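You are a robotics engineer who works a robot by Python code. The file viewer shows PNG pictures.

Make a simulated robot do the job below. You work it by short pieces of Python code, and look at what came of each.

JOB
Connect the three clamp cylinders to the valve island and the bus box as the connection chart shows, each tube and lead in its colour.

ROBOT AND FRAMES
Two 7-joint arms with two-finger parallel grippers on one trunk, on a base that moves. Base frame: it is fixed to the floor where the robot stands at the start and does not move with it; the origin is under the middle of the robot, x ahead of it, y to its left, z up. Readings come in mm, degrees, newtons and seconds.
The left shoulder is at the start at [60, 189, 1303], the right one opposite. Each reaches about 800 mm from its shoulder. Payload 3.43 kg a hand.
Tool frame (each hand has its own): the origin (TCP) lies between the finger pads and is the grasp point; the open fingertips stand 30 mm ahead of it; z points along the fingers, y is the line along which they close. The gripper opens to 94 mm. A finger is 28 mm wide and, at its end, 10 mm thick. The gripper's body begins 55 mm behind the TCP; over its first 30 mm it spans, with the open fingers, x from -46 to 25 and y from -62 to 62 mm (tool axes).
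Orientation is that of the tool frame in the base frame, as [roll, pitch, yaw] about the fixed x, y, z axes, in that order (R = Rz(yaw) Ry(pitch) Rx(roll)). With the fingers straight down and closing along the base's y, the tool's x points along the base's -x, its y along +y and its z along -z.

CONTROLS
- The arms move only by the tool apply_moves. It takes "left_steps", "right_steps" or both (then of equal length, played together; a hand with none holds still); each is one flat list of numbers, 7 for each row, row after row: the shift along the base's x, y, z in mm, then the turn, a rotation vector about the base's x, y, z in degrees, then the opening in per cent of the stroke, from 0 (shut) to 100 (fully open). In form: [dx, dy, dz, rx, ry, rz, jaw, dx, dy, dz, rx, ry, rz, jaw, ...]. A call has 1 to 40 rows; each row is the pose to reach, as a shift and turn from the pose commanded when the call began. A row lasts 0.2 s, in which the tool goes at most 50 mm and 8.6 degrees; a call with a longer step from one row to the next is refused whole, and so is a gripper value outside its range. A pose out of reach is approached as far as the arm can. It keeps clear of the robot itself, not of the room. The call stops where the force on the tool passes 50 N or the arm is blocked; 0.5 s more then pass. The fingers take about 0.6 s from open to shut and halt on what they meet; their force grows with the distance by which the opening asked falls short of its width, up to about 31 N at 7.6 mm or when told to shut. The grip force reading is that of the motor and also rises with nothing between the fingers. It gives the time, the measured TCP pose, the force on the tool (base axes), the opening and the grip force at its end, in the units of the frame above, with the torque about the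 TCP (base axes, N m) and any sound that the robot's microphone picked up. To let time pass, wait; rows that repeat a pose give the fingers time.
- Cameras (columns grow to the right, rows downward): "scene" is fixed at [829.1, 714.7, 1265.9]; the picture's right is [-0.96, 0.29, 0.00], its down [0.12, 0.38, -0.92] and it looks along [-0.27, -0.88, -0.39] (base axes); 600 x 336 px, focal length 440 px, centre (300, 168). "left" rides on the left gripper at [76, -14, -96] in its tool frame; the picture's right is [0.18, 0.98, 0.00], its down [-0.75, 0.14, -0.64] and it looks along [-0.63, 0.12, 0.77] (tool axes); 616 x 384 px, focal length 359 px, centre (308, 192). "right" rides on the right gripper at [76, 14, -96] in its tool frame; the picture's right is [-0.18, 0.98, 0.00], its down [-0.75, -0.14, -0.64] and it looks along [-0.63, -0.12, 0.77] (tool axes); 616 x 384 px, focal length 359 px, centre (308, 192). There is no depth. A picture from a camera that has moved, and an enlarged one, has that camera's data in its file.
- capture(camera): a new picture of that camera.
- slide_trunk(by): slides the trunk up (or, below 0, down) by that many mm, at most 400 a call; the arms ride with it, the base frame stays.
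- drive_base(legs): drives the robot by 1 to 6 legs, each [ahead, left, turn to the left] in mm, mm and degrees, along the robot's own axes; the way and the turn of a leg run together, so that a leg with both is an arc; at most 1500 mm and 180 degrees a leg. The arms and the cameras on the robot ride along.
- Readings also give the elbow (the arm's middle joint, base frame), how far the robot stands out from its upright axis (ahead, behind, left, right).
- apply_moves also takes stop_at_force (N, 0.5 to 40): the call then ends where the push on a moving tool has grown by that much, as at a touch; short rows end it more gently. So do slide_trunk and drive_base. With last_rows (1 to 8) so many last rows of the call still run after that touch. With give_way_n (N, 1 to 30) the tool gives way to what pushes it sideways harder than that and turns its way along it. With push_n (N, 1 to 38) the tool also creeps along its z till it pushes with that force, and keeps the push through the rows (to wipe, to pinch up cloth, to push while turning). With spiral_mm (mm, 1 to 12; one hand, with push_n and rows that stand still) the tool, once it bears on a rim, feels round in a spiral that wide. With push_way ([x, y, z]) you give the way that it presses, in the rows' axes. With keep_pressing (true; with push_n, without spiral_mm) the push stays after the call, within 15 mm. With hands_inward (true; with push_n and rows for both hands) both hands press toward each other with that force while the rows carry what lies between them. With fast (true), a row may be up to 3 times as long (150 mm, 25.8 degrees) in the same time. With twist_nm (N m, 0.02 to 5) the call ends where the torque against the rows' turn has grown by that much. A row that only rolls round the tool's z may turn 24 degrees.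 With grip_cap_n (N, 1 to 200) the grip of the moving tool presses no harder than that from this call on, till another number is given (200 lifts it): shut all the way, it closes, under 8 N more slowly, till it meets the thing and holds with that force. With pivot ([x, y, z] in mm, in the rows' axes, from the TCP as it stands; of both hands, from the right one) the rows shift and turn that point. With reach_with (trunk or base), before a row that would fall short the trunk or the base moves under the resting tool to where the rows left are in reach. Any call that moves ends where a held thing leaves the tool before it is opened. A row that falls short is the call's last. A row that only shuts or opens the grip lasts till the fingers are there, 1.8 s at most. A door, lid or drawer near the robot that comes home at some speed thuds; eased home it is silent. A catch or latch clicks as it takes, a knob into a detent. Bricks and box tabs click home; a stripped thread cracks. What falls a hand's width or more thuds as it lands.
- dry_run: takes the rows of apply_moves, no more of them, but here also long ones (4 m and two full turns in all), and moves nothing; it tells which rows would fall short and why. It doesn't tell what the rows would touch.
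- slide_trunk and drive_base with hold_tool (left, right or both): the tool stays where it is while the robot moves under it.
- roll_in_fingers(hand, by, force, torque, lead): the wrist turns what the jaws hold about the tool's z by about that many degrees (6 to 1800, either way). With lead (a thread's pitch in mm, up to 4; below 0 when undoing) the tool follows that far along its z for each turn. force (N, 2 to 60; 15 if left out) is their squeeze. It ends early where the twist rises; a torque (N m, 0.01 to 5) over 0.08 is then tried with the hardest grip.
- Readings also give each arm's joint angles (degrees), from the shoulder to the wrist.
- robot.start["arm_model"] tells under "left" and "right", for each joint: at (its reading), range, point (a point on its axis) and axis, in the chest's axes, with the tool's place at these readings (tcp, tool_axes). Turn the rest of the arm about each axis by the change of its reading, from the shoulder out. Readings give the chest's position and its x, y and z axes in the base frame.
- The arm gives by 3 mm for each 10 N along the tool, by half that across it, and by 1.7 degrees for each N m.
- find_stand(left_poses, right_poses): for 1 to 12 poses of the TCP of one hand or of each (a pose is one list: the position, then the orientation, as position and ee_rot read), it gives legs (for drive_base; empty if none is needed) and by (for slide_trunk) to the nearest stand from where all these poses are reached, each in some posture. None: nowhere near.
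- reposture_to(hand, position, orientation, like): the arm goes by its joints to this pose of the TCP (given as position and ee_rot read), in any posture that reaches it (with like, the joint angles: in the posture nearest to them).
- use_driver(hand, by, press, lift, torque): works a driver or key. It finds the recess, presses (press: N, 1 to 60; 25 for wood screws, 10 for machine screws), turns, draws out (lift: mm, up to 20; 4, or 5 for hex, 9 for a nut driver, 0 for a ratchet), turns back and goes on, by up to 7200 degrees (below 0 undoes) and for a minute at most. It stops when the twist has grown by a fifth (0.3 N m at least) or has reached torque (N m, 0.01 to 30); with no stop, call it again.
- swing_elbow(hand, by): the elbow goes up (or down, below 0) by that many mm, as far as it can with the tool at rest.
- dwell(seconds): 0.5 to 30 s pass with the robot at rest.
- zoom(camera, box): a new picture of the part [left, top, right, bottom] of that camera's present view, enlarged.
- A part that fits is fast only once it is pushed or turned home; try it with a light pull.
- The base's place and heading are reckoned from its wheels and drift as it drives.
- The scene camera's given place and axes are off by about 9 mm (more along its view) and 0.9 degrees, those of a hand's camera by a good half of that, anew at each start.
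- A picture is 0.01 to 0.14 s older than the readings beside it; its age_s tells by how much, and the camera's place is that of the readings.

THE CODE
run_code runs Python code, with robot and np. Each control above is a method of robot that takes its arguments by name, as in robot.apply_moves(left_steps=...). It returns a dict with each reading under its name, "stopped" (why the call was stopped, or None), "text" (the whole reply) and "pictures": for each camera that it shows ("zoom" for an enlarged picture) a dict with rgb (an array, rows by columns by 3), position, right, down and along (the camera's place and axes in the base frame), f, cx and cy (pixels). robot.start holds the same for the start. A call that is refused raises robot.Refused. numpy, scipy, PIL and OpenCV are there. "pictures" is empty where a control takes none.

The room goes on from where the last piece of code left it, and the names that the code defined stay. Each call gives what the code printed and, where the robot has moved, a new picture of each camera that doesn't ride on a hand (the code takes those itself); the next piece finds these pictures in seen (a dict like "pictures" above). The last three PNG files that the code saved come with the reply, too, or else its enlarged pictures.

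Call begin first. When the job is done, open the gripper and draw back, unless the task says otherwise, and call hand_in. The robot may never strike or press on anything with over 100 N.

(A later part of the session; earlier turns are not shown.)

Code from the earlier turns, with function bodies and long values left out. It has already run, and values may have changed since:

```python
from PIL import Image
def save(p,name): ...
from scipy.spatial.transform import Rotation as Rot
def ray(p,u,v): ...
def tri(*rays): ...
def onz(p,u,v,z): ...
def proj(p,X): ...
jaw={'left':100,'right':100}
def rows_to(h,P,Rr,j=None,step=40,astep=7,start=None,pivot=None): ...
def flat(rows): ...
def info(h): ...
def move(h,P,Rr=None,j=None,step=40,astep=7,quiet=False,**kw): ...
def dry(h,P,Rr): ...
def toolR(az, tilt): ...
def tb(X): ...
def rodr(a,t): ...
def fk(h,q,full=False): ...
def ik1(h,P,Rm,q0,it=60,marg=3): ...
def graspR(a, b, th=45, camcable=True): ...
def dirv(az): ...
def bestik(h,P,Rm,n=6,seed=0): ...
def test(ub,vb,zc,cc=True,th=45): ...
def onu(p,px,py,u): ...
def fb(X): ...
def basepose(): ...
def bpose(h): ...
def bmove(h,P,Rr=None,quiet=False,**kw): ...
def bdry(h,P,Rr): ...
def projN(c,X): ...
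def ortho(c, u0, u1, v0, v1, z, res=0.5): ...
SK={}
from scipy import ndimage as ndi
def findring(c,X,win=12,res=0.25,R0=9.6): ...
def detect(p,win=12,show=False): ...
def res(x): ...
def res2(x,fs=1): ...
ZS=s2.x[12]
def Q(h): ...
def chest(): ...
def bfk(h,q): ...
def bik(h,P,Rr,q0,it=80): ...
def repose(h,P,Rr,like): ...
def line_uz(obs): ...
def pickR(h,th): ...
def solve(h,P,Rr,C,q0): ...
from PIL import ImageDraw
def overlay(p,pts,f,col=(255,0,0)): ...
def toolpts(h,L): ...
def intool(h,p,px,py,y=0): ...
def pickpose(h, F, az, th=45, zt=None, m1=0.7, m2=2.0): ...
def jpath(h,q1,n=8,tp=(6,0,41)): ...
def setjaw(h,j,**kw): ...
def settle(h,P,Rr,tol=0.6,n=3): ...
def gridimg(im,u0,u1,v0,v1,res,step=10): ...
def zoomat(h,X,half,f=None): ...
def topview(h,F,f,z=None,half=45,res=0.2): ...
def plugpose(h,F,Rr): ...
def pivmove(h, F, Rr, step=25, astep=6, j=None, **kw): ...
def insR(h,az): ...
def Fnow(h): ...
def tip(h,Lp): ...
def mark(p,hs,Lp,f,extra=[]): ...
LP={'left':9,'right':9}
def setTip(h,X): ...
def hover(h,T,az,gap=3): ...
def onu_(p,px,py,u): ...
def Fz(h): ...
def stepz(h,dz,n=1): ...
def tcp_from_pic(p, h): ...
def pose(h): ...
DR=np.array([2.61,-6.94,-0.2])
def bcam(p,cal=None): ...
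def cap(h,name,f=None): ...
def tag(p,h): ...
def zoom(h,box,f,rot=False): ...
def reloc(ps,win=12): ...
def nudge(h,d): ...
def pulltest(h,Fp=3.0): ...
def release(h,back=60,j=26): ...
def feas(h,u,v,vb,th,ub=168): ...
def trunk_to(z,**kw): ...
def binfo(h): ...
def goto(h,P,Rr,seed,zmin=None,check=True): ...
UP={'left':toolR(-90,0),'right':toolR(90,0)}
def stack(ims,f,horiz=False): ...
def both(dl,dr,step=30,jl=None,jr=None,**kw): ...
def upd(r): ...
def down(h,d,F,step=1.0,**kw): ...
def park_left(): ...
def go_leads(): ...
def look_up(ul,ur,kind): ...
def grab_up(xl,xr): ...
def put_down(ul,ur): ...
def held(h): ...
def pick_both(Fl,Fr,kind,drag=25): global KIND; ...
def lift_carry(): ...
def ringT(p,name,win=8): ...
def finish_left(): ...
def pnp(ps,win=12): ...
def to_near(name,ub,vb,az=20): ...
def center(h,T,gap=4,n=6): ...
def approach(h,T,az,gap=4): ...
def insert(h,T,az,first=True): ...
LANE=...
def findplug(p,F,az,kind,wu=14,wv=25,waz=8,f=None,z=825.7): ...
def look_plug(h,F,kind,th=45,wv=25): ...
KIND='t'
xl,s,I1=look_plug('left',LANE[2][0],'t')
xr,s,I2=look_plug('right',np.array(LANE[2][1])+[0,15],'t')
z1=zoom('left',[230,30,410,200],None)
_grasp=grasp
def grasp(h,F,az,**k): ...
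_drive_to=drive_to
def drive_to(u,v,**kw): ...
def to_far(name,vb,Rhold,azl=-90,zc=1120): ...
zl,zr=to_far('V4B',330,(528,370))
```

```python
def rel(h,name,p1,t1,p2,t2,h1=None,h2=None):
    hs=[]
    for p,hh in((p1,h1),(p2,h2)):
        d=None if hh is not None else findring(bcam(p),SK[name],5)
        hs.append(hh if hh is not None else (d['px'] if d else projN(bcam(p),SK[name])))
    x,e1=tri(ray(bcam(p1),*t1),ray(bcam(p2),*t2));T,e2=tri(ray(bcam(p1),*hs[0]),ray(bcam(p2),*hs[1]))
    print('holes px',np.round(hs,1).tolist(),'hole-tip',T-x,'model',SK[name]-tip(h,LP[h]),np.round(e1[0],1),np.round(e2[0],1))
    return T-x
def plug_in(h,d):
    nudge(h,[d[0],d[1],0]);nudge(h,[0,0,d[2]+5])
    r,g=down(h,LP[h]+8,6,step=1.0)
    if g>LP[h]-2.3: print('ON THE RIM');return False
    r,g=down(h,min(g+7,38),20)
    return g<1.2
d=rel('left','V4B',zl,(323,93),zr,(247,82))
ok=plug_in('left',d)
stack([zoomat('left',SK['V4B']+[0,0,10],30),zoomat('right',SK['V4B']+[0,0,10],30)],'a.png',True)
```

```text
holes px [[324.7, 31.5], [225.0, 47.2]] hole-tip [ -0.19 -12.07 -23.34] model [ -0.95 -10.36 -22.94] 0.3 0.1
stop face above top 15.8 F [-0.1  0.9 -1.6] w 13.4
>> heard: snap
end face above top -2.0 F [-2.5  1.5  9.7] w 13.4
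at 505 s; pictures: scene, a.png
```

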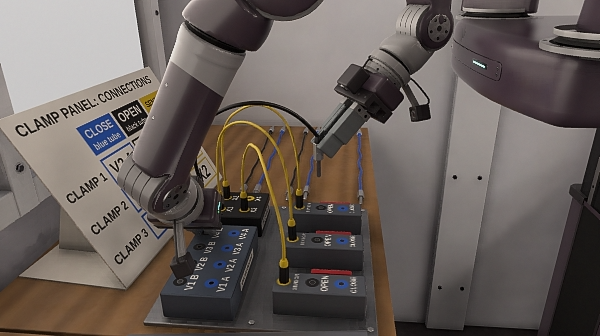

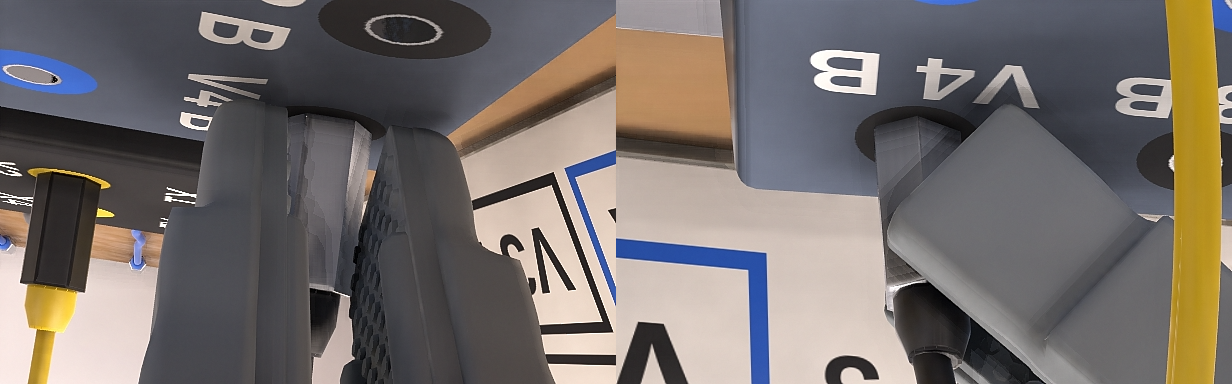

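```python
def firm(h,Ft=16):
    for i in range(3):
        if Fz(h)>Ft-2:break
        stepz(h,-min(3,(Ft-Fz(h))*0.4))
    print('firm',Fz(h),round(Fnow(h)[2]-ZS,1))
firm('left')
finish_left()
zr,z=to_near('2O',70,300)
```

```text
firm 16.4 -2.3
pull [7.4, 4.2, -0.8, -4.1] rise -0.1 holds
l p [711 419 943] z [-0.   -0.71 -0.7 ] F [ 0.4 -0.5  0.3] w 24.7 q [   8   84   -6   73 -119  -54   35]
l p [ 713  479 1033] z [ 0.   -0.7  -0.71] F [-1.   0.   0.7] w 24.7 q [  14   71   -6   82 -126  -59   39]
l p [ 714  545 1136] z [-0.   -0.71 -0.71] F [ 0.5  0.7 -0.1] w 24.7 q [  22   62  -10   82 -136  -71   46]
path min [ 451.  522. 1111.] max [ 813.  814. 1184.]
l p [ 451  716 1159] z [ 0.  0. -1.] F [-0.4  0.7 -0.4] w 24.7 q [ 44  10  12 127   0  31 -62]
base [ 72.4 294.2  -1.5] [465.0, 246.0, 447.0, 280.0] 1288.9
r p [ 481  352 1026] z [ 0.66  0.24 -0.71] F [-0.5 -0.5  0. ] w 13.4 q [-44  18  62  90  27 -36  -6]
r p [482 355 980] z [ 0.66  0.25 -0.71] F [ 0.  -0.5  0. ] w 13.4 q [-44  27  64  82  24 -39  -3]
pnp ['V1A', 'V1B', 'V2A', 'V4A'] [  7.5  -16.79  -1.61   0.18] rms 0.26
r p [506 359 955] z [ 0.66  0.24 -0.71] F [-0.  -0.7 -1.3] w 13.4 q [-42  35  62  75  24 -38  -5]
pnp ['V1A', 'V1B', 'V4A'] [  7.39 -16.68  -1.69   0.81] rms 0.41
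at 521 s; pictures: scene, b.png, a.png
```

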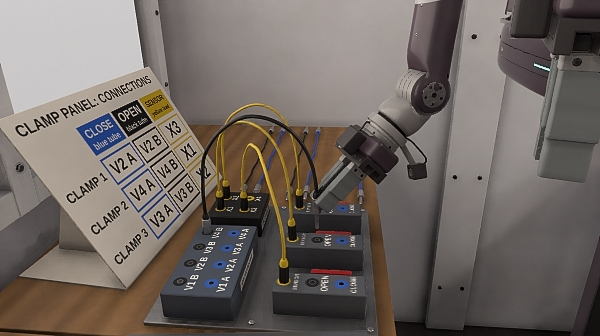

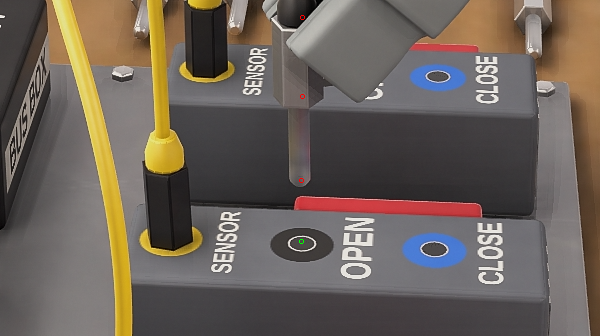

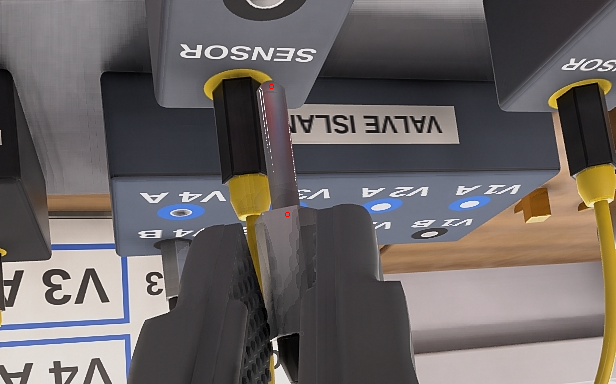

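```python
def look_near(name):
    zr=zoom('right',[180,0,420,150],None);pnp([zr,cap('right','t')],6)
    z=zoomat('scene',SK[name]+[0,0,25],45);mark(z,['right'],LP['right'],'b.png',[SK[name]]);mark(zr,['right'],LP['right'],'a.png',[SK[name]])
    print('tip marks',projN(bcam(zr),tip('right',LP['right'])),projN(bcam(z),tip('right',LP['right'])))
    return zr,z
nudge('right',[0,0,-10]);zr,z=look_near('2O')
```

```text
pnp ['1O', '2O', 'V1A', 'V1B'] [  7.41 -16.53  -1.89  -0.04] rms 0.49
tip marks [258.99 115.49] [304.36 214.47]
at 522 s; pictures: scene, b.png, a.png
```

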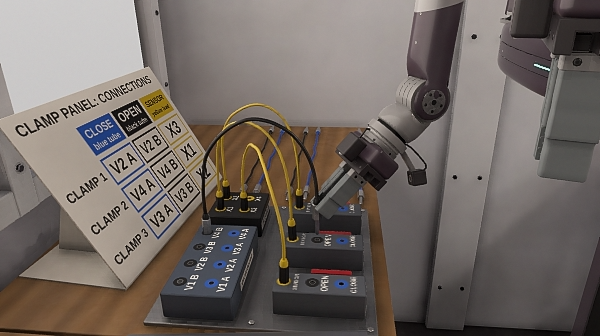

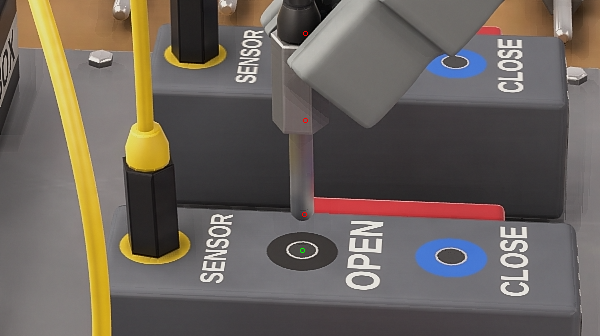

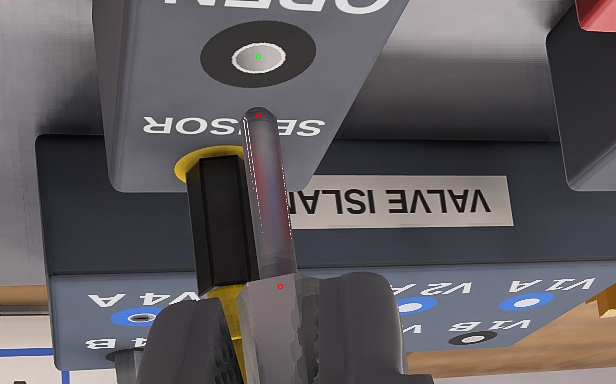

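```python
def finish_right(name,d):
    ok=plug_in('right',d)
    if ok: firm('right')
    stack([zoomat('right',SK[name]+[0,0,10],30),zoomat('scene',SK[name]+[0,0,10],35)],'a.png',True)
    assert ok and pulltest('right')
    release('right')
d=rel('right','2O',zr,(259,107),z,(301.5,219))
finish_right('2O',d)
def go_leads(ub=160):
    p,R0=bpose('right');bmove('right',[p[0]-15,p[1],1015],R0,quiet=True)
    trunk_to(1410)
    u_,v_,_=basepose()
    goto('right',[u_+430,v_-220,1180],UP['right'],[0,30,20,110,0,15,-90],1085)
    goto('left',[u_+430,v_+160,1180],UP['left'],[0,30,20,110,0,15,-90],1095)
    drive_to(110,-10);drive_to(ub,-60)
    trunk_to(1250);binfo('left');binfo('right')
go_leads(125)
```

```text
holes px [[258.5, 56.3], [302.3, 251.3]] hole-tip [-0.09  1.08 -9.14] model [  0.58   1.21 -10.67] 0.2 0.1
stop face above top 26.6 F [-0.9  3.1  1.8] w 13.4
>> heard: snap
end face above top 0.8 F [-4.1  3.5 10.6] w 13.4
firm 18.8 1.5
pull [11.3, 2.2, -1.9, -1.5, -4.2] rise -1.5 holds
r p [466 346 948] z [ 0.66  0.24 -0.71] F [ 0.7 -0.2  0.3] w 24.4 q [-44  33  67  79  24 -44  -1]
path min [ 475.   74. 1107.] max [ 529.  353. 1145.]
r p [ 503   73 1181] z [-0. -0. -1.] F [ 0.3 -0.7  1.6] w 24.4 q [  3  30  25 100   0  25 -95]
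path min [ 351.  454. 1145.] max [ 503.  682. 1248.]
l p [ 503  454 1181] z [-0. -0. -1.] F [ 0.1 -1.2  1. ] w 24.7 q [ -3  31  21 106   0  23 -86]
base [101.6 -12.6  -2.3] [485.0, 250.0, 276.0, 312.0] 1413.3
base [122.2 -59.1  -1.5] [486.0, 251.0, 270.0, 318.0] 1413.9
l p [ 551   98 1017] z [-0. -0. -1.] F [-0.8  0.8 -0.3] w 24.7 q [ -3  31  21 106   0  23 -86]
r p [ 551 -283 1016] z [-0.01  0.   -1.  ] F [-0.2  0.6 -0.6] w 24.4 q [  3  30  25 100   0  25 -95]
at 551 s; pictures: scene, a.png
```

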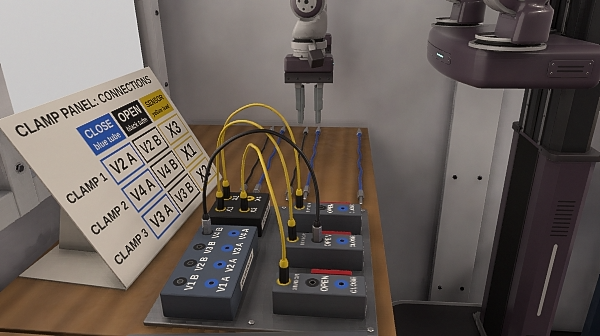

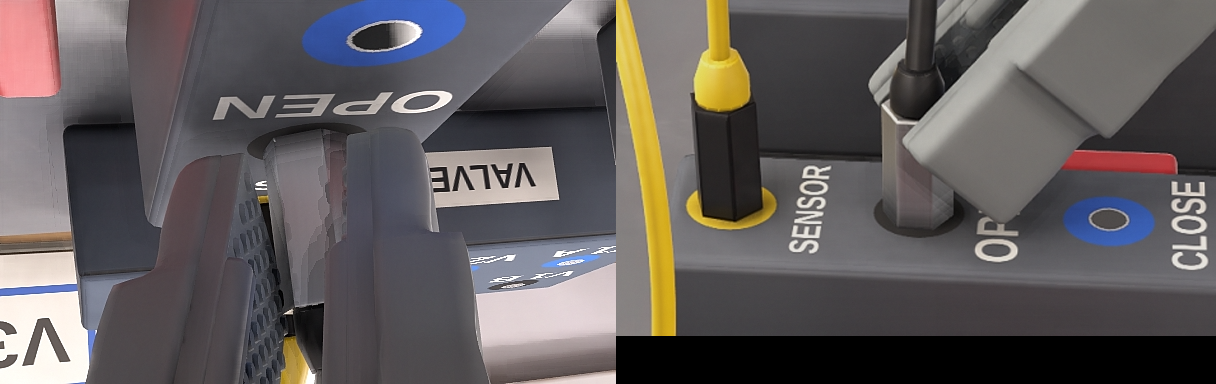

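```python
def pick_both(Fl,Fr,kind='t',drag=15):
    global KIND;KIND=kind
    xl,s,I1=look_plug('left',Fl,kind);I1.save('c.png');assert s>0.42
    grasp('left',xl[:2],xl[2])
    pivmove('left',[xl[0],xl[1]-20,868],toolR(-90,0),astep=4);held('left')
    xr,s,I2=look_plug('right',np.array(Fr)+[0,drag],kind);stack([I1,I2],'c.png');assert s>0.42
    grasp('right',xr[:2],xr[2]);held('left')
pick_both(*LANE[1])
def lift_carry():
    Fl=Fnow('left');Fr=Fnow('right');ub=basepose()[0]
    pivmove('right',[max(Fr[0],ub+340),Fl[1]-325,895],toolR(90,0),astep=4);held('right');held('left')
    pivmove('left',[ub+400,Fl[1]-40,935],toolR(-90,20),astep=4);held('right');held('left')
    pivmove('right',[ub+385,Fl[1]-295,935],toolR(65,20),astep=4);held('right');held('left')
    trunk_to(1410)
    print(Fnow('left'),Fnow('right'))
lift_carry()
```

```text
path min [441.  81. 871.] max [549. 100. 980.]
l p [442  74 896] z [ 0.02  0.71 -0.7 ] F [-0.1  0.1 -0.5] w 26.7 q [-37  53  37  90 -53  45   0]
plug [441.4 130.   87.7] score 0.59
corner z 820.1 Fz 2.1
l p [443  96 852] z [ 0.03  0.71 -0.71] F [-0.6  0.4  3.8] w 13.6 q [-34  60  40  84 -60  43   5]
FT [ 7.31 -0.42 41.81] [ 0.7  -0.    0.71]
l p [442 103 910] z [ 0.01 -0.   -1.  ] F [-0.1 -1.1 -0.5] w 13.5 q [ -4  20  62  97 -90   0   6]
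path min [ 418. -282.  871.] max [ 549. -259.  982.]
r p [ 419 -250  897] z [-0.02 -0.71 -0.7 ] F [-0.  -0.2 -0.2] w 26.6 q [-32  50  44  92 -63  42   8]
plug [ 413.5 -309.6  -91.9] score 0.59
corner z 821.0 Fz 6.8
r p [ 414 -276  851] z [-0.03 -0.71 -0.7 ] F [-0.   1.6  6.1] w 13.1 q [-28  59  44  87 -72  41  14]
FT [ 6.12  0.7  40.61] [0.7  0.   0.71]
r p [ 462 -209  936] z [ 0.    0.01 -1.  ] F [-0.   0.5  0.3] w 13.1 q [ -9  35  33 112 -78   0  -5]
l p [522  79 977] z [-0.   -0.34 -0.94] F [-0.3 -0.7 -0.1] w 13.5 q [   5   43   12  116 -116  -22   24]
r p [ 506 -193  974] z [ 0.14  0.31 -0.94] F [ 0.2 -0.6  0.2] w 13.1 q [  0  39  18 120 -74 -19   8]
[ 524.63   73.45 1089.06] [ 507.67 -184.9  1087.  ]
at 583 s; pictures: scene, c.png
```

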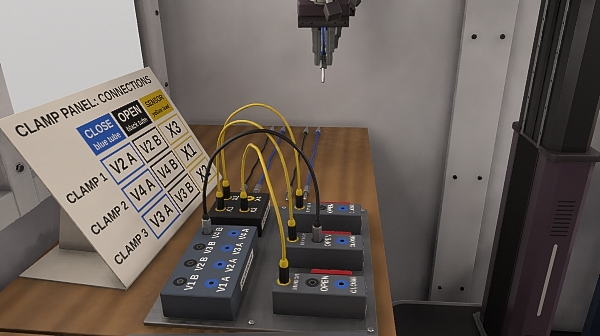

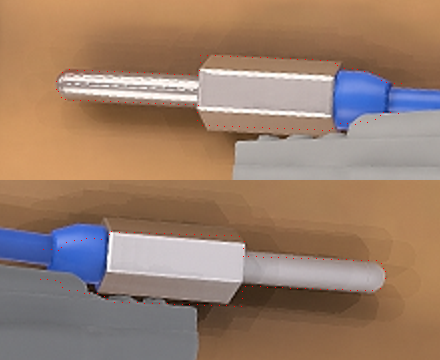

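```python
def to_far(name,ub,vb,Rhold,azl=-90,zc=1125,dv=8):
    dz=zc-min(Fnow('left')[2],Fnow('right')[2])
    if dz>4: both([0,0,dz],[0,0,dz],step=15);binfo('left');binfo('right')
    drive_to(ub,vb);held('right');held('left')
    T=SK[name]
    pivmove('left',[T[0]-15,max(T[1]+30,T[1]+dv,Fnow('right')[1]+150),zc],insR('left',azl),astep=4);held('left')
    pivmove('right',[Rhold[0],Rhold[1],zc],insR('right',25),astep=4);held('right')
    pivmove('left',[T[0],T[1]+dv,zc],insR('left',azl))
    trunk_to(1295)
    pivmove('left',T+[0,dv,LP['left']+22],insR('left',azl),step=15);held('right');held('left')
    pnp([zoom('left',[100,0,540,274],None),cap('right','t')],14)
    pivmove('left',SK[name]+[0,0,LP['left']+13],insR('left',azl),step=8)
    return look_far(name)
def look_far(name):
    zl=zoom('left',[200,0,440,150],None);zr=zoomat('right',SK[name]+[0,0,28],45)
    mark(zl,['left'],LP['left'],'a.png',[SK[name]]);mark(zr,['left'],LP['left'],'b.png',[SK[name]])
    print('tip marks',projN(bcam(zl),tip('left',LP['left'])),projN(bcam(zr),tip('left',LP['left'])))
    return zl,zr
zl,zr=to_far('V4A',120,345,(492,385),dv=32)
```

```text
l p [ 522   81 1170] z [ 0.   -0.34 -0.94] F [-0.3  0.9 -1.1] w 13.5 q [   5   39    7  121 -125  -24   34]
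r p [ 505 -193 1166] z [ 0.14  0.31 -0.94] F [-1.  -0.8 -1. ] w 13.1 q [  0  36   9 127 -87 -18  22]
base [125.8 357.4  -2.6] [446.0, 250.0, 287.0, 253.0] 1408.6
l p [ 652  409 1161] z [ 0.   -0.7  -0.71] F [-0.1 -0.3 -0.1] w 13.5 q [   4   61    1   89 -116  -52   37]
r p [ 471  375 1158] z [ 0.64  0.3  -0.71] F [-1.  -0.8 -0.4] w 13.1 q [-45  24  46 119  15 -54   3]
l p [ 668  410 1160] z [ 0.   -0.71 -0.7 ] F [ 0.6  0.9 -0.9] w 13.5 q [   4   64    0   85 -118  -53   40]
l p [667 409 954] z [-0.   -0.7  -0.71] F [0.5 0.  0. ] w 13.5 q [   4   78    2   74 -115  -51   35]
pnp ['V1A', 'V1B', 'V2A', 'V2B', 'V3A', 'V4A'] [  4.81 -16.89  -2.55  -0.67] rms 0.93
l p [665 377 947] z [-0.   -0.7  -0.71] F [-1.   0.2 -0.7] w 13.5 q [   0   78    2   73 -112  -49   35]
tip marks [333.34 143.53] [304.66 140.22]
at 598 s; pictures: scene, a.png, b.png
```

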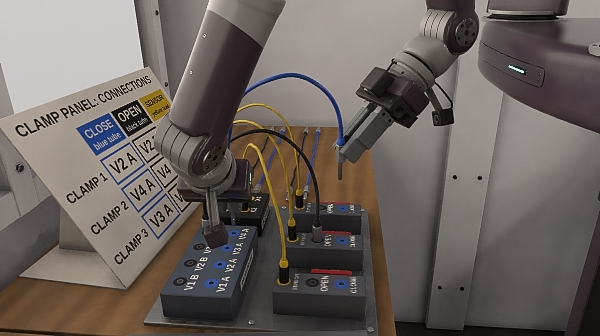

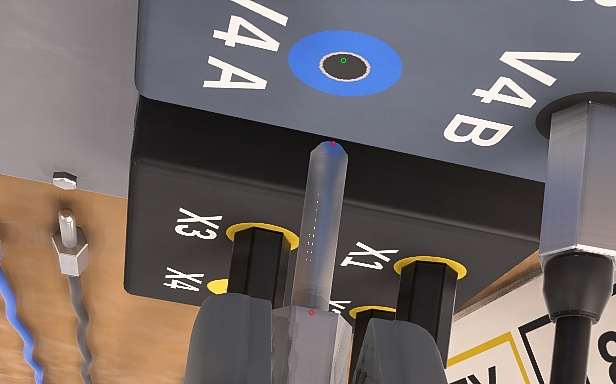

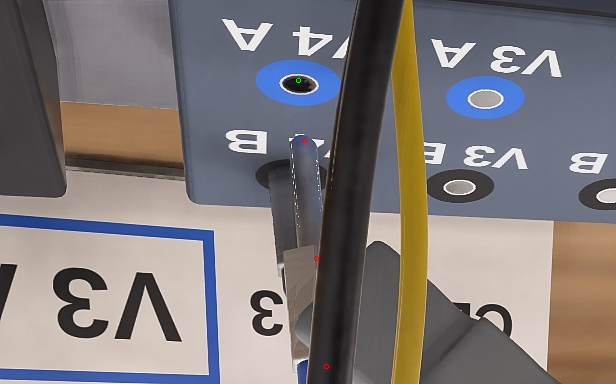

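```python
def plug_in(h,d):
    nudge(h,[d[0],d[1],0]);nudge(h,[0,0,d[2]+5])
    r,g=down(h,LP[h]+8,6,step=1.0)
    if g>LP[h]-2.0: print('ON THE RIM');return False
    r,g=down(h,min(g+7,38),20)
    return g<2
d=rel('left','V4A',zl,(330,140),zr,(302,134))
ok=plug_in('left',d)
if ok: firm('left')
stack([zoomat('left',SK['V4A']+[0,0,10],30),zoomat('right',SK['V4A']+[0,0,10],30)],'c.png',True)
assert ok
finish_left()
def to_near(name,ub,vb,az=20,dv=0):
    drive_to(ub,vb,hold_tool='right');held('right')
    Rr=insR('right',az);Lp=LP['right']
    pivmove('right',np.r_[SK[name][:2]+[-20,dv],max(Fnow('right')[2]-10,ZS+75)],Rr)
    pivmove('right',SK[name]+[-20,dv,70],Rr,step=15)
    pnp([zoom('right',[100,0,500,250],None),cap('right','t')],14)
    pivmove('right',SK[name]+[0,0,Lp+12],Rr,step=10);held('right')
    return look_near(name)
zr,z=to_near('2C',45,300)
```

```text
holes px [[344.9, 65.3], [299.2, 83.3]] hole-tip [  0.8   0.5 -13.1] model [ -0.13  -0.14 -14.76] 0.2 0.2
stop face above top 10.4 F [-0.3 -0.  -0.9] w 13.5
>> heard: snap
end face above top -2.1 F [-4.4  1.9 13.6] w 13.5
firm 19.2 -2.6
pull [12.2, 4.6, -0.2, -2.1, -7.6] rise 0.1 holds
l p [667 421 945] z [ 0.   -0.7  -0.71] F [ 0.5 -0.4  0.1] w 24.4 q [   5   78    3   72 -116  -52   35]
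l p [ 682  482 1034] z [-0.   -0.71 -0.7 ] F [ 0.4 -0.3  0.1] w 24.4 q [  12   69    0   76 -126  -60   41]
l p [ 677  542 1136] z [ 0.   -0.71 -0.71] F [-0.1 -0.3 -0.2] w 24.4 q [  19   57   -3   80 -134  -69   47]
path min [ 406.  519. 1112.] max [ 772.  829. 1182.]
l p [ 405  738 1161] z [-0. -0. -1.] F [-0.5  0.2 -1.2] w 24.4 q [ 45   8  15 126   0  31 -63]
base [ 47.9 308.6  -2.7] [455.0, 258.0, 446.0, 280.0] 1292.5
r p [ 443  363 1035] z [ 0.66  0.24 -0.71] F [ 0.1 -0.4 -0.1] w 13.1 q [-45  32  38 109  23 -44  -1]
r p [443 363 972] z [ 0.67  0.24 -0.71] F [ 0.1 -0.1 -0.1] w 13.1 q [-46  43  41 100  21 -49   2]
pnp ['1O', 'V1A', 'V3A'] [  3.96 -18.79  -2.24  -0.23] rms 0.31
r p [463 361 944] z [ 0.66  0.25 -0.71] F [-0.2 -0.5 -0.2] w 13.1 q [-42  49  41  94  18 -49   2]
pnp ['1C', '1O', '2C', 'V1A', 'V1B'] [  4.28 -16.87  -2.33   0.18] rms 0.42
tip marks [260.12 124.87] [302.   209.97]
at 628 s; pictures: scene, c.png, b.png, a.png
```

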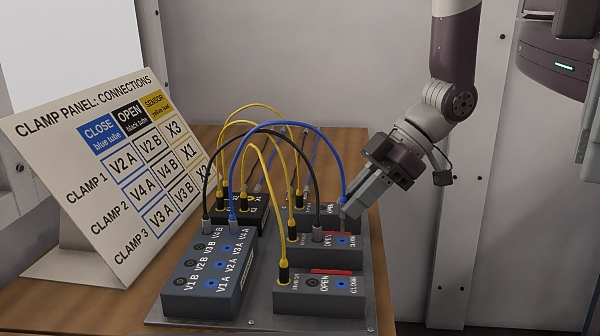

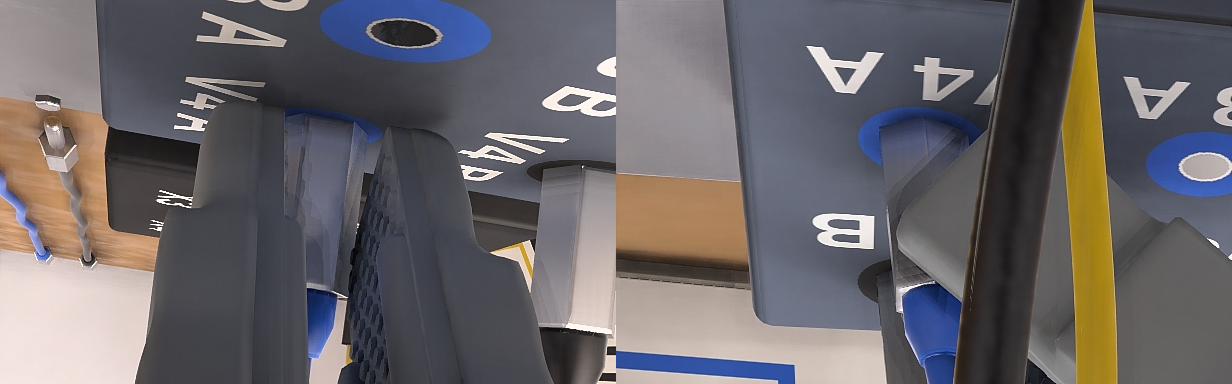

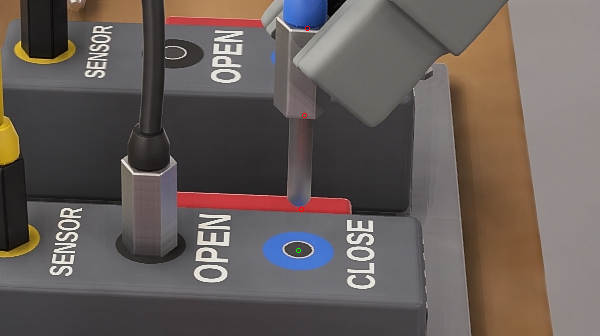

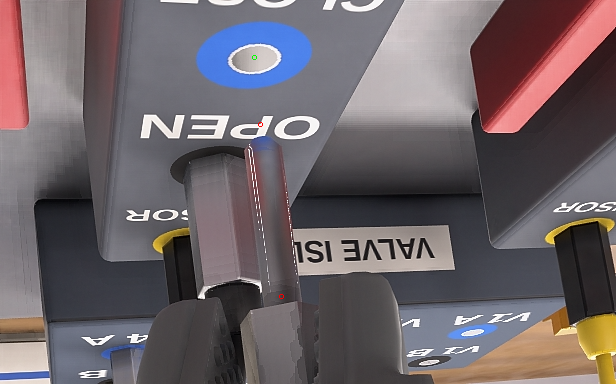

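```python
d=rel('right','2C',zr,(262,137),z,(298,206))
ok=plug_in('right',d)
I1=zoomat('right',SK['2C']+[0,0,10],30)
def regrip_push(h,up=3.5):
    for i in range(4):
        if Fz(h)<3:break
        stepz(h,min(3,Fz(h)*0.3))
    setjaw(h,22);p,R0=bpose(h);nudge(h,[0,0,up]);setjaw(h,0);upd(robot.dwell(seconds=0.5));binfo(h)
    return down(h,9,18)
if ok: regrip_push('right')
stack([I1,zoomat('right',SK['2C']+[0,0,10],30)],'a.png',True);zoomat('scene',SK['2C']+[0,0,10],35,'b.png');
```

```text
holes px [[254.4, 57.2], [298.2, 250.8]] hole-tip [ -0.34   0.45 -13.78] model [  0.76   0.7  -12.21] 0.0 0.1
stop face above top 9.0 F [ 1.1  1.3 -0.9] w 13.1
>> heard: snap
end face above top -1.0 F [-0.9 -0.3 15. ] w 13.1
r p [462 361 905] z [ 0.66  0.24 -0.71] F [ 0.5 -0.2  0.2] w 13.4 q [-43  57  41  87  19 -49   3]
stop face above top 1.1 F [-1.9  0.8  2.5] w 13.4
at 644 s; pictures: scene, a.png, b.png
```

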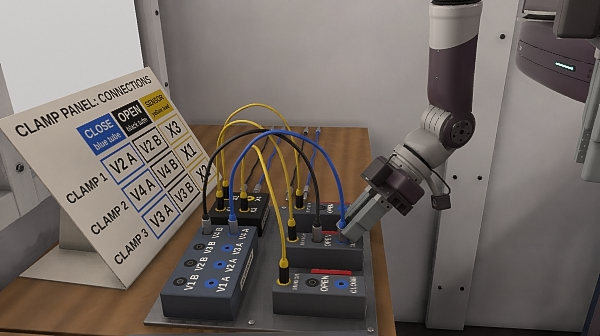

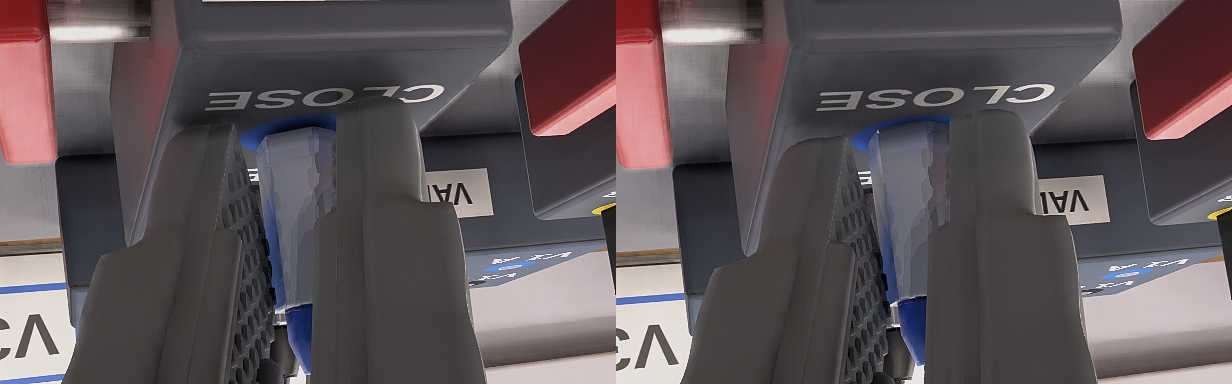

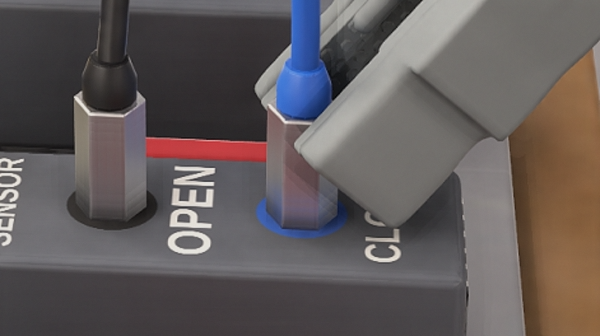

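```python
assert pulltest('right')
release('right')
def go_leads(ub=160,vb=-60):
    p,R0=bpose('right');bmove('right',[min(p[0]-15,430),p[1],1015],R0,quiet=True)
    trunk_to(1410)
    p,R0=bpose('right');bmove('right',[p[0],p[1],1160],R0,quiet=True)
    u_,v_,_=basepose()
    goto('right',[u_+430,v_-220,1180],UP['right'],[0,30,20,110,0,15,-90],1095)
    goto('left',[u_+430,v_+160,1180],UP['left'],[0,30,20,110,0,15,-90],1095)
    drive_to(110,-10);drive_to(ub,vb)
    trunk_to(1250);binfo('left');binfo('right')
go_leads(163,-85)
KIND='t'
P,Rr=pickpose('left',(597,119),88);print(bik('left',P,Rr,[-25,60,30,85,-55,45,-5]))
xl,s,I1=look_plug('left',(597,119),'t');I1.save('a.png')
```

```text
pull [-0.9, -0.8, -3.3] rise 1.1 holds
r p [421 344 947] z [ 0.66  0.25 -0.71] F [-0.8 -0.1  0.9] w 24.3 q [-45  46  46  99  19 -55   6]
path min [ 429.   89. 1116.] max [ 492.  354. 1145.]
r p [ 477   89 1180] z [-0. -0. -1.] F [ 0.1  0.  -0.5] w 24.3 q [  2  34  17 104   0  26 -95]
path min [ 325.  469. 1145.] max [ 478.  690. 1243.]
l p [ 476  468 1178] z [ 0. -0. -1.] F [-1.3  0.4  0.4] w 24.4 q [ -2  30  20 107   0  23 -86]
base [ 96.5 -11.1  -3. ] [491.0, 258.0, 285.0, 303.0] 1409.5
base [149.6 -79.2  -2.2] [493.0, 254.0, 279.0, 309.0] 1408.8
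l p [ 581   81 1022] z [ 0. -0. -1.] F [-0.2  0.1 -0.3] w 24.4 q [ -2  31  20 107   0  23 -86]
r p [ 587 -299 1021] z [-0.01 -0.   -1.  ] F [-0.   0.1  0.1] w 24.3 q [  2  34  18 103   0  26 -95]
(array([-22.16,  73.17,  22.29,  70.13, -56.52,  51.84, -16.95]), np.float64(0.09400630478959071))
path min [566.  78. 871.] max [596.  90. 989.]
l p [595  63 895] z [ 0.03  0.71 -0.7 ] F [-0.6  0.1 -1.1] w 26.6 q [-25  74   2  89 -55  52 -16]
plug [593.2 113.9  86.9] score 0.56
at 667 s; pictures: scene, a.png
```

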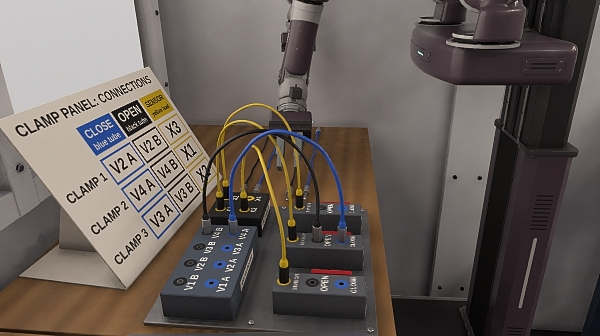

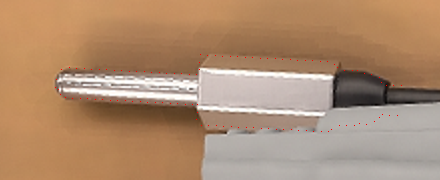

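```python
def pick_rest(xl,Fr,I1,drag=15):
    grasp('left',xl[:2],xl[2])
    pivmove('left',[xl[0],xl[1]-20,868],toolR(-90,0),astep=4);held('left')
    xr,s,I2=look_plug('right',np.array(Fr)+[0,drag],'t');stack([I1,I2],'c.png');assert s>0.42
    grasp('right',xr[:2],xr[2]);held('left')
pick_rest(xl,(568,-337),I1)
lift_carry()
stack([zoom('left',[230,30,410,200],None),zoom('right',[200,30,380,200],None)],'b.png',True)
```

```text
corner z 820.5 Fz 6.2
l p [591  81 853] z [ 0.04  0.71 -0.7 ] F [0.1 0.8 6. ] w 13.8 q [-23  81   4  85 -60  50 -12]
FT [ 5.86  1.   40.47] [ 0.7  -0.    0.71]
l p [592  88 908] z [ 0. -0. -1.] F [ 0.8 -0.2 -0.4] w 13.8 q [  0  63  -4 112   0   9 -88]
path min [ 551. -299.  871.] max [ 586. -286.  985.]
r p [ 570 -266  897] z [-0.03 -0.7  -0.71] F [-0.2 -0.6 -0.4] w 26.4 q [-24  62  26  79 -55  52 -16]
plug [ 567.2 -328.   -93.7] score 0.67
corner z 820.6 Fz 3.2
r p [ 569 -296  850] z [-0.05 -0.71 -0.71] F [-0.9  0.5  2.9] w 13.5 q [-20  70  26  72 -59  50 -14]
FT [ 5.82  0.19 40.23] [ 0.71 -0.    0.71]
r p [ 567 -225  933] z [ 0.  0. -1.] F [-0.2  0.4  0.3] w 13.5 q [-10  49  14 106   0  11 -83]
l p [550  64 976] z [-0.   -0.34 -0.94] F [0.4 0.9 0.3] w 13.8 q [   7   43   11  117   64   22 -157]
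r p [ 531 -209  977] z [ 0.14  0.31 -0.94] F [0.  0.4 0.2] w 13.5 q [  -2   14   56   96   77   18 -140]
[ 551.68   54.8  1095.25] [ 534.78 -199.76 1094.83]
at 696 s; pictures: scene, c.png, b.png
```

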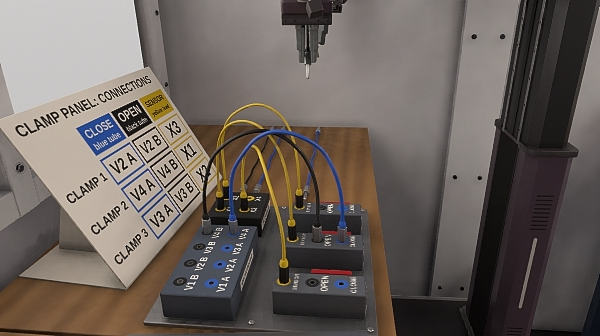

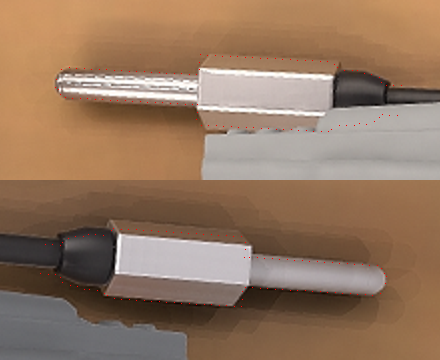

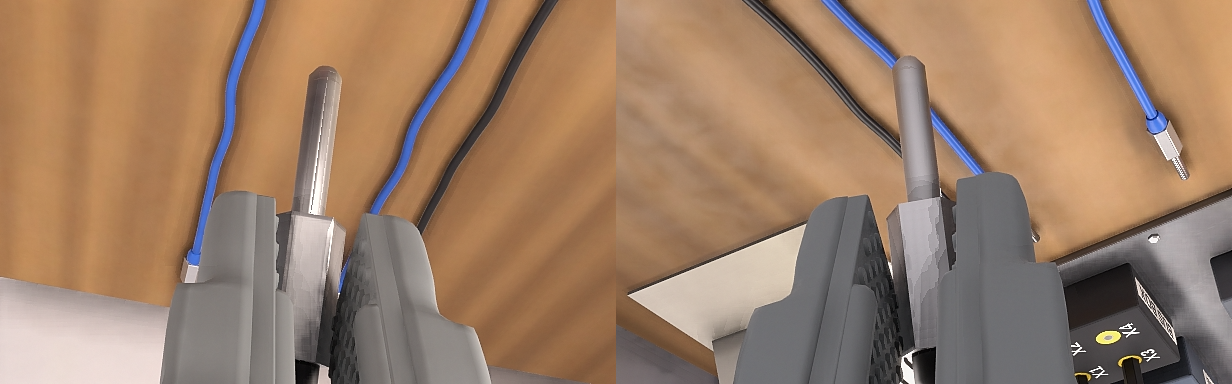

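```python
pivmove('right',Fnow('right')+[0,50,0],bpose('right')[1])
def plan_branch(h,F,Rr,seed):
    P=plugpose(h,F,Rr);q,e=bik(h,P,Rr,seed);print(e);jpath(h,q,6);return P,q
Rl=bpose('left')[1];q=Q('left')
Pl,ql=plan_branch('left',Fnow('left'),Rl,np.r_[q[:4],q[4]-180,-q[5],q[6]+180])
Rr=toolR(55,30);Pr,qr=plan_branch('right',Fnow('right'),Rr,[0,35,15,125,-50,-35,-15])
```

```text
r p [ 531 -159 1136] z [ 0.14  0.31 -0.94] F [ 0.4 -0.4 -0.1] w 13.5 q [ -12   14   56   96   83   16 -136]
0.04330566813081565
[   7.   44.    9.  119.   64.   22. -157.] [ 550.   56. 1096.] z [ 0.   -0.34 -0.94] pin [ 0.    0.42 -0.91]
[   7.   44.    9.  119.   34.   15. -127.] [ 537.  103. 1085.] z [-0.05 -0.15 -0.99] pin [-0.05  0.6  -0.8 ]
[  7.  44.   9. 119.   4.   7. -97.] [ 555.  137. 1083.] z [ 0.02 -0.01 -1.  ] pin [-0.    0.7  -0.71]
[  7.  44.   9. 119. -26.  -0. -67.] [ 587.  142. 1086.] z [ 0.15  0.01 -0.99] pin [ 0.08  0.71 -0.69]
[  7.  44.   8. 119. -56.  -7. -37.] [ 606.  116. 1090.] z [ 0.23 -0.09 -0.97] pin [ 0.15  0.64 -0.75]
[  7.  44.   8. 119. -86. -15.  -6.] [ 595.   79. 1093.] z [ 0.18 -0.24 -0.95] pin [ 0.14  0.52 -0.85]
[   7.   44.    8.  119. -117.  -22.   24.] [ 551.   54. 1095.] z [-0.   -0.34 -0.94] pin [-0.    0.43 -0.9 ]
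0.0024780670207862486
[ -12.   14.   56.   96.   83.   16. -136.] [ 532. -151. 1096.] z [ 0.14  0.31 -0.94] pin [-0.18 -0.39 -0.9 ]
[ -11.   18.   50.  101.   62.    8. -115.] [ 517. -197. 1083.] z [ 0.1   0.14 -0.99] pin [-0.25 -0.52 -0.81]
[-10.  23.  44. 106.  41.  -1. -93.] [ 521. -233. 1079.] z [ 0.13  0.01 -0.99] pin [-0.25 -0.61 -0.75]
[ -9.  27.  38. 111.  20.  -9. -72.] [ 537. -246. 1080.] z [ 0.22 -0.03 -0.98] pin [-0.2  -0.63 -0.75]
[ -9.  31.  31. 117.  -1. -17. -51.] [ 553. -235. 1082.] z [ 0.31  0.04 -0.95] pin [-0.13 -0.57 -0.81]
[ -8.  36.  25. 122. -22. -26. -30.] [ 555. -200. 1086.] z [ 0.34  0.2  -0.92] pin [-0.1  -0.43 -0.9 ]
[ -7.  40.  19. 127. -43. -34.  -8.] [ 534. -152. 1095.] z [ 0.29  0.41 -0.87] pin [-0.15 -0.21 -0.97]
at 697 s; pictures: scene
```

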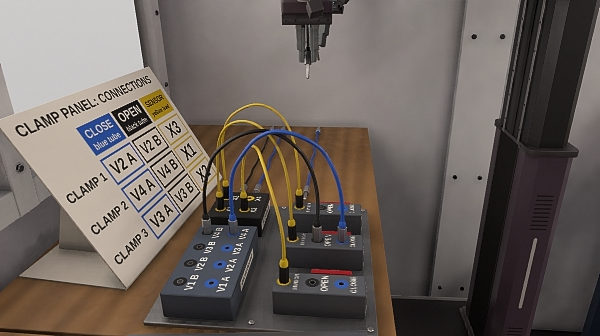

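```python
repose('left',Pl,Rl,ql);held('left');held('right')
repose('right',Pr,Rr,qr);held('left');held('right')
pivmove('right',Fnow('right')+[0,-40,0],Rr)
zl,zr=to_far('V3B',158,320,(530,310),dv=15)
```

```text
Traceback (most recent call last):
  File "code86", line 2, in <module>
    repose('left',Pl,Rl,ql);held('left');held('right')
    ~~~~~~^^^^^^^^^^^^^^^^^
  File "code18", line 10, in repose
    r=upd(robot.reposture_to(hand=h,position=[float(x) for x in fb(P)],orientation=[float(x) for x in (BR*Rr).as_euler('xyz',degrees=True)],like=[float(x) for x in like]))
          ~~~~~~~~~~~~~~~~~~^^^^^^^^^^^^^^^^^^^^^^^^^^^^^^^^^^^^^^^^^^^^^^^^^^^^^^^^^^^^^^^^^^^^^^^^^^^^^^^^^^^^^^^^^^^^^^^^^^^^^^^^^^^^^^^^^^^^^^^^^^^^^^^^^^^^^^^^^^^^^^
Refused: it found no way there; nothing moved
at 697 s; pictures: scene
```

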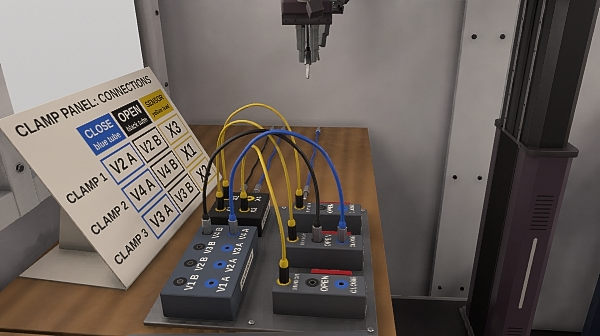

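```python
def jrows(h,q1,n=30):
    q0=Q(h);p0,R0=bfk(h,q0);rows=[]
    for i in range(1,n+1):
        p,Rr=bfk(h,q0+(q1-q0)*i/n);rows.append(list(fb(p-p0))+list(fb((Rr*R0.inv()).as_rotvec(degrees=True)))+[jaw[h]])
    upd(robot.apply_moves(**{h+'_steps':flat(rows)}));binfo(h)
jrows('left',ql);held('left');held('right')
```

```text
l p [ 551   63 1134] z [ 0.   -0.34 -0.94] F [-0.4  0.7 -0.2] w 13.8 q [   7   54  -11  130 -112  -22   18]
at 704 s; pictures: scene
```

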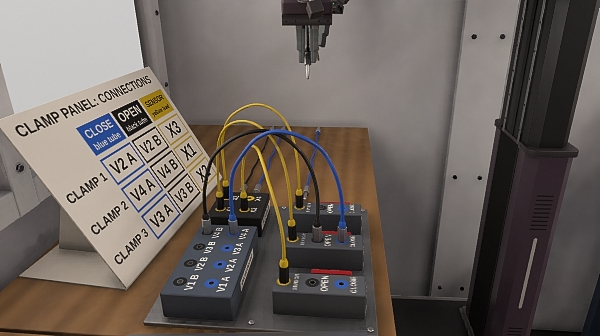

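```python
Rr=toolR(55,30);Pr=plugpose('right',Fnow('right'),Rr);qr,e=bik('right',Pr,Rr,[0,35,15,125,-50,-35,-15])
jrows('right',qr);held('left');held('right')
assert Q('right')[5]<0
pivmove('right',Fnow('right')+[0,-40,0],Rr)
zl,zr=to_far('V3B',158,330,(532,320),dv=15)
```

```text
r p [ 527 -167 1132] z [ 0.28  0.41 -0.87] F [-0.   0.1 -0.9] w 13.5 q [  -7   -9   94   75   90   23 -135]
Traceback (most recent call last):
  File "code88", line 4, in <module>
    assert Q('right')[5]<0
           ^^^^^^^^^^^^^^^
AssertionError
at 710 s; pictures: scene
```

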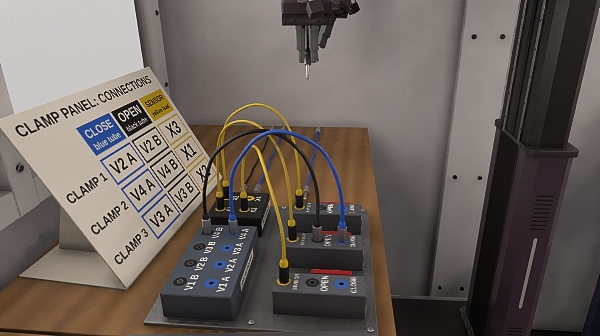

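```python
F=Fnow('right');Rr=toolR(75,0);Pr=plugpose('right',F+[0,-20,0],Rr)
qr,e=bik('right',Pr,Rr,[-8,35,15,120,0,12,-70]);print(qr,e);jpath('right',qr,6)
try: repose('right',Pr,Rr,qr)
except robot.Refused as ex: print(ex)
held('right');held('left')
```

```text
[-19.54  41.31  13.98 112.66   0.35  11.98 -57.81] 0.0019685881349880492
[  -7.   -9.   94.   75.   90.   23. -135.] [ 535. -152. 1095.] z [ 0.28  0.41 -0.87] pin [-0.15 -0.21 -0.97]
[  -9.   -1.   81.   81.   75.   21. -122.] [ 525. -151. 1096.] z [ 0.17  0.37 -0.91] pin [-0.23 -0.29 -0.93]
[ -11.    8.   67.   87.   60.   19. -110.] [ 519. -155. 1098.] z [ 0.08  0.3  -0.95] pin [-0.27 -0.38 -0.88]
[-13.  16.  54.  94.  45.  17. -97.] [ 517. -162. 1099.] z [ 0.02  0.22 -0.98] pin [-0.29 -0.47 -0.83]
[-15.  25.  41. 100.  30.  16. -84.] [ 521. -168. 1099.] z [-0.01  0.13 -0.99] pin [-0.27 -0.55 -0.79]
[-17.  33.  27. 106.  15.  14. -71.] [ 527. -172. 1098.] z [-0.02  0.06 -1.  ] pin [-0.24 -0.63 -0.74]
[-20.  41.  14. 113.   0.  12. -58.] [ 535. -173. 1094.] z [ 0.  0. -1.] pin [-0.18 -0.68 -0.71]
r p [ 537 -167 1134] z [ 0. -0. -1.] F [-0.3  0.9 -0.5] w 13.5 q [-20  39  19 110   0  12 -57]
at 713 s; pictures: scene
```

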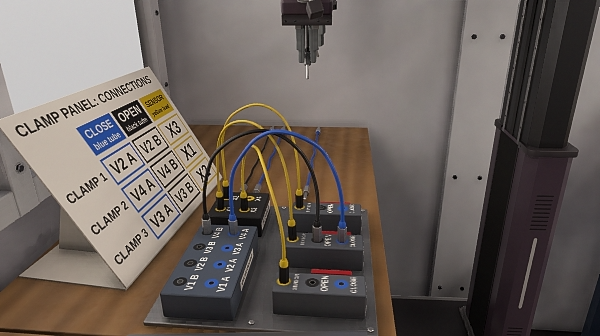

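```python
F=Fnow('right');Rr=toolR(55,30);Pr=plugpose('right',F+[0,-15,0],Rr)
qr,e=bik('right',Pr,Rr,[-5,35,15,125,-45,-35,-15]);print(qr,e)
try: repose('right',Pr,Rr,qr)
except robot.Refused as ex: print(ex);jrows('right',qr)
held('right');held('left');assert Q('right')[5]<0
zl,zr=to_far('V3B',158,330,(532,320),dv=15)
```

```text
[  0.77  42.67  18.82 126.13 -48.16 -34.74 -11.39] 0.006267608669113081
it found no way there; nothing moved
r p [ 528 -201 1131] z [ 0.28  0.41 -0.87] F [-0.1 -0.1 -0.2] w 13.5 q [  1  47  11 131 -48 -35 -12]
l p [ 553   61 1167] z [-0.   -0.34 -0.94] F [ 0.2 -0.2 -0.5] w 13.8 q [   7   51  -12  130 -120  -23   27]
r p [ 528 -202 1164] z [ 0.28  0.41 -0.87] F [-0.1  0.1 -0.5] w 13.5 q [  1  42   8 134 -52 -33  -7]
base [160.2 332.3  -2.2] [443.0, 254.0, 295.0, 254.0] 1420.6
l p [ 696  450 1162] z [-0.   -0.7  -0.72] F [-0.  -0.7 -0.9] w 13.8 q [  11   73  -16   93 -124  -56   37]
r p [ 508  309 1161] z [ 0.64  0.3  -0.71] F [-0.4  0.1 -0.3] w 13.5 q [-36  42  23 138   7 -68   3]
l p [ 711  433 1158] z [ 0.01 -0.7  -0.71] F [ 1.  -0.4 -0.8] w 13.8 q [   9   74  -16   89 -123  -56   40]
l p [711 434 955] z [ 0.   -0.7  -0.72] F [0.1 0.2 0.6] w 13.8 q [   9   86  -13   77 -121  -54   37]
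pnp ['V1A', 'V1B', 'V3A', 'V3B'] [  7.5  -19.92  -3.16  -0.29] rms 0.99
l p [717 415 944] z [-0.   -0.7  -0.71] F [-0.1 -0.3 -0.8] w 13.8 q [   7   89  -13   74 -120  -54   38]
tip marks [331.62 155.33] [306.27 132.96]
at 735 s; pictures: scene, a.png, b.png
```

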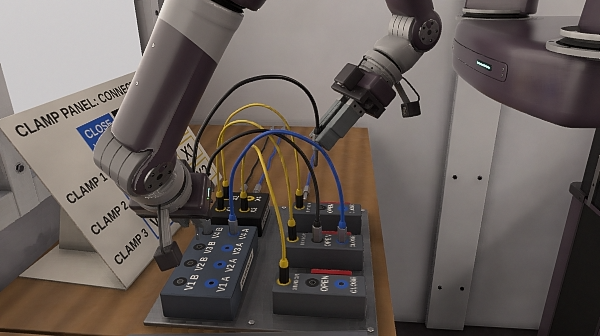

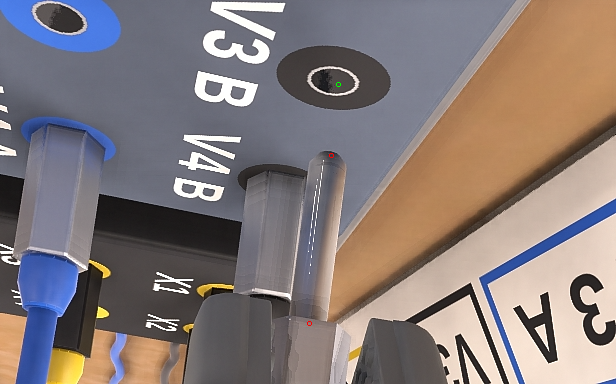

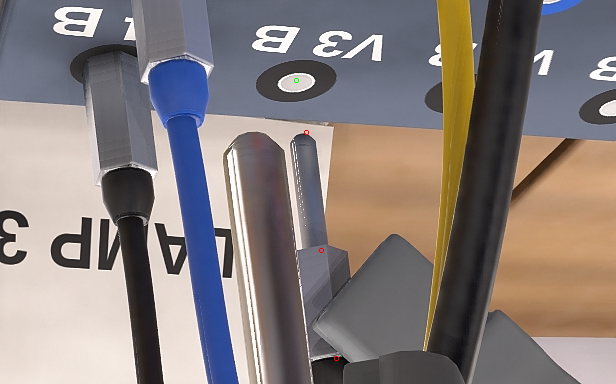

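```python
d=rel('left','V3B',zl,(328,150),zr,(302,133))
ok=plug_in('left',d)
I1=zoomat('left',SK['V3B']+[0,0,10],30)
assert ok
regrip_push('left',3)
stack([I1,zoomat('left',SK['V3B']+[0,0,10],30)],'c.png',True)
finish_left()
```

```text
holes px [[333.3, 79.7], [296.3, 81.6]] hole-tip [ -0.64  -0.02 -12.35] model [ -0.31  -0.87 -12.92] 0.7 0.7
stop face above top 10.9 F [-0.1 -1.9  0.7] w 13.8
>> heard: snap
end face above top -1.4 F [-1.7 -0.4 16.3] w 13.8
l p [715 414 905] z [-0.   -0.7  -0.71] F [0.9 1.1 1.3] w 13.4 q [   7   96  -12   66 -121  -54   39]
stop face above top 1.2 F [-1.4 -1.6  1.8] w 13.3
pull [0.0, -2.4, -6.4] rise 0.7 holds
l p [713 458 946] z [-0.   -0.7  -0.71] F [ 0.6  0.  -0.7] w 24.6 q [  12   88  -12   72 -124  -57   38]
l p [ 715  518 1034] z [-0.   -0.7  -0.71] F [1.  0.5 0.3] w 24.6 q [  18   77  -13   78 -131  -64   41]
l p [ 713  544 1133] z [ 0.   -0.71 -0.7 ] F [-0.6 -0.5 -0.8] w 24.6 q [  22   65  -14   82 -135  -72   47]
path min [ 440.  521. 1108.] max [ 810.  813. 1186.]
l p [ 440  712 1162] z [-0.  0. -1.] F [ 0.4 -0.5  1. ] w 24.6 q [ 44  11   9 129   0  30 -62]
at 762 s; pictures: scene, c.png
```

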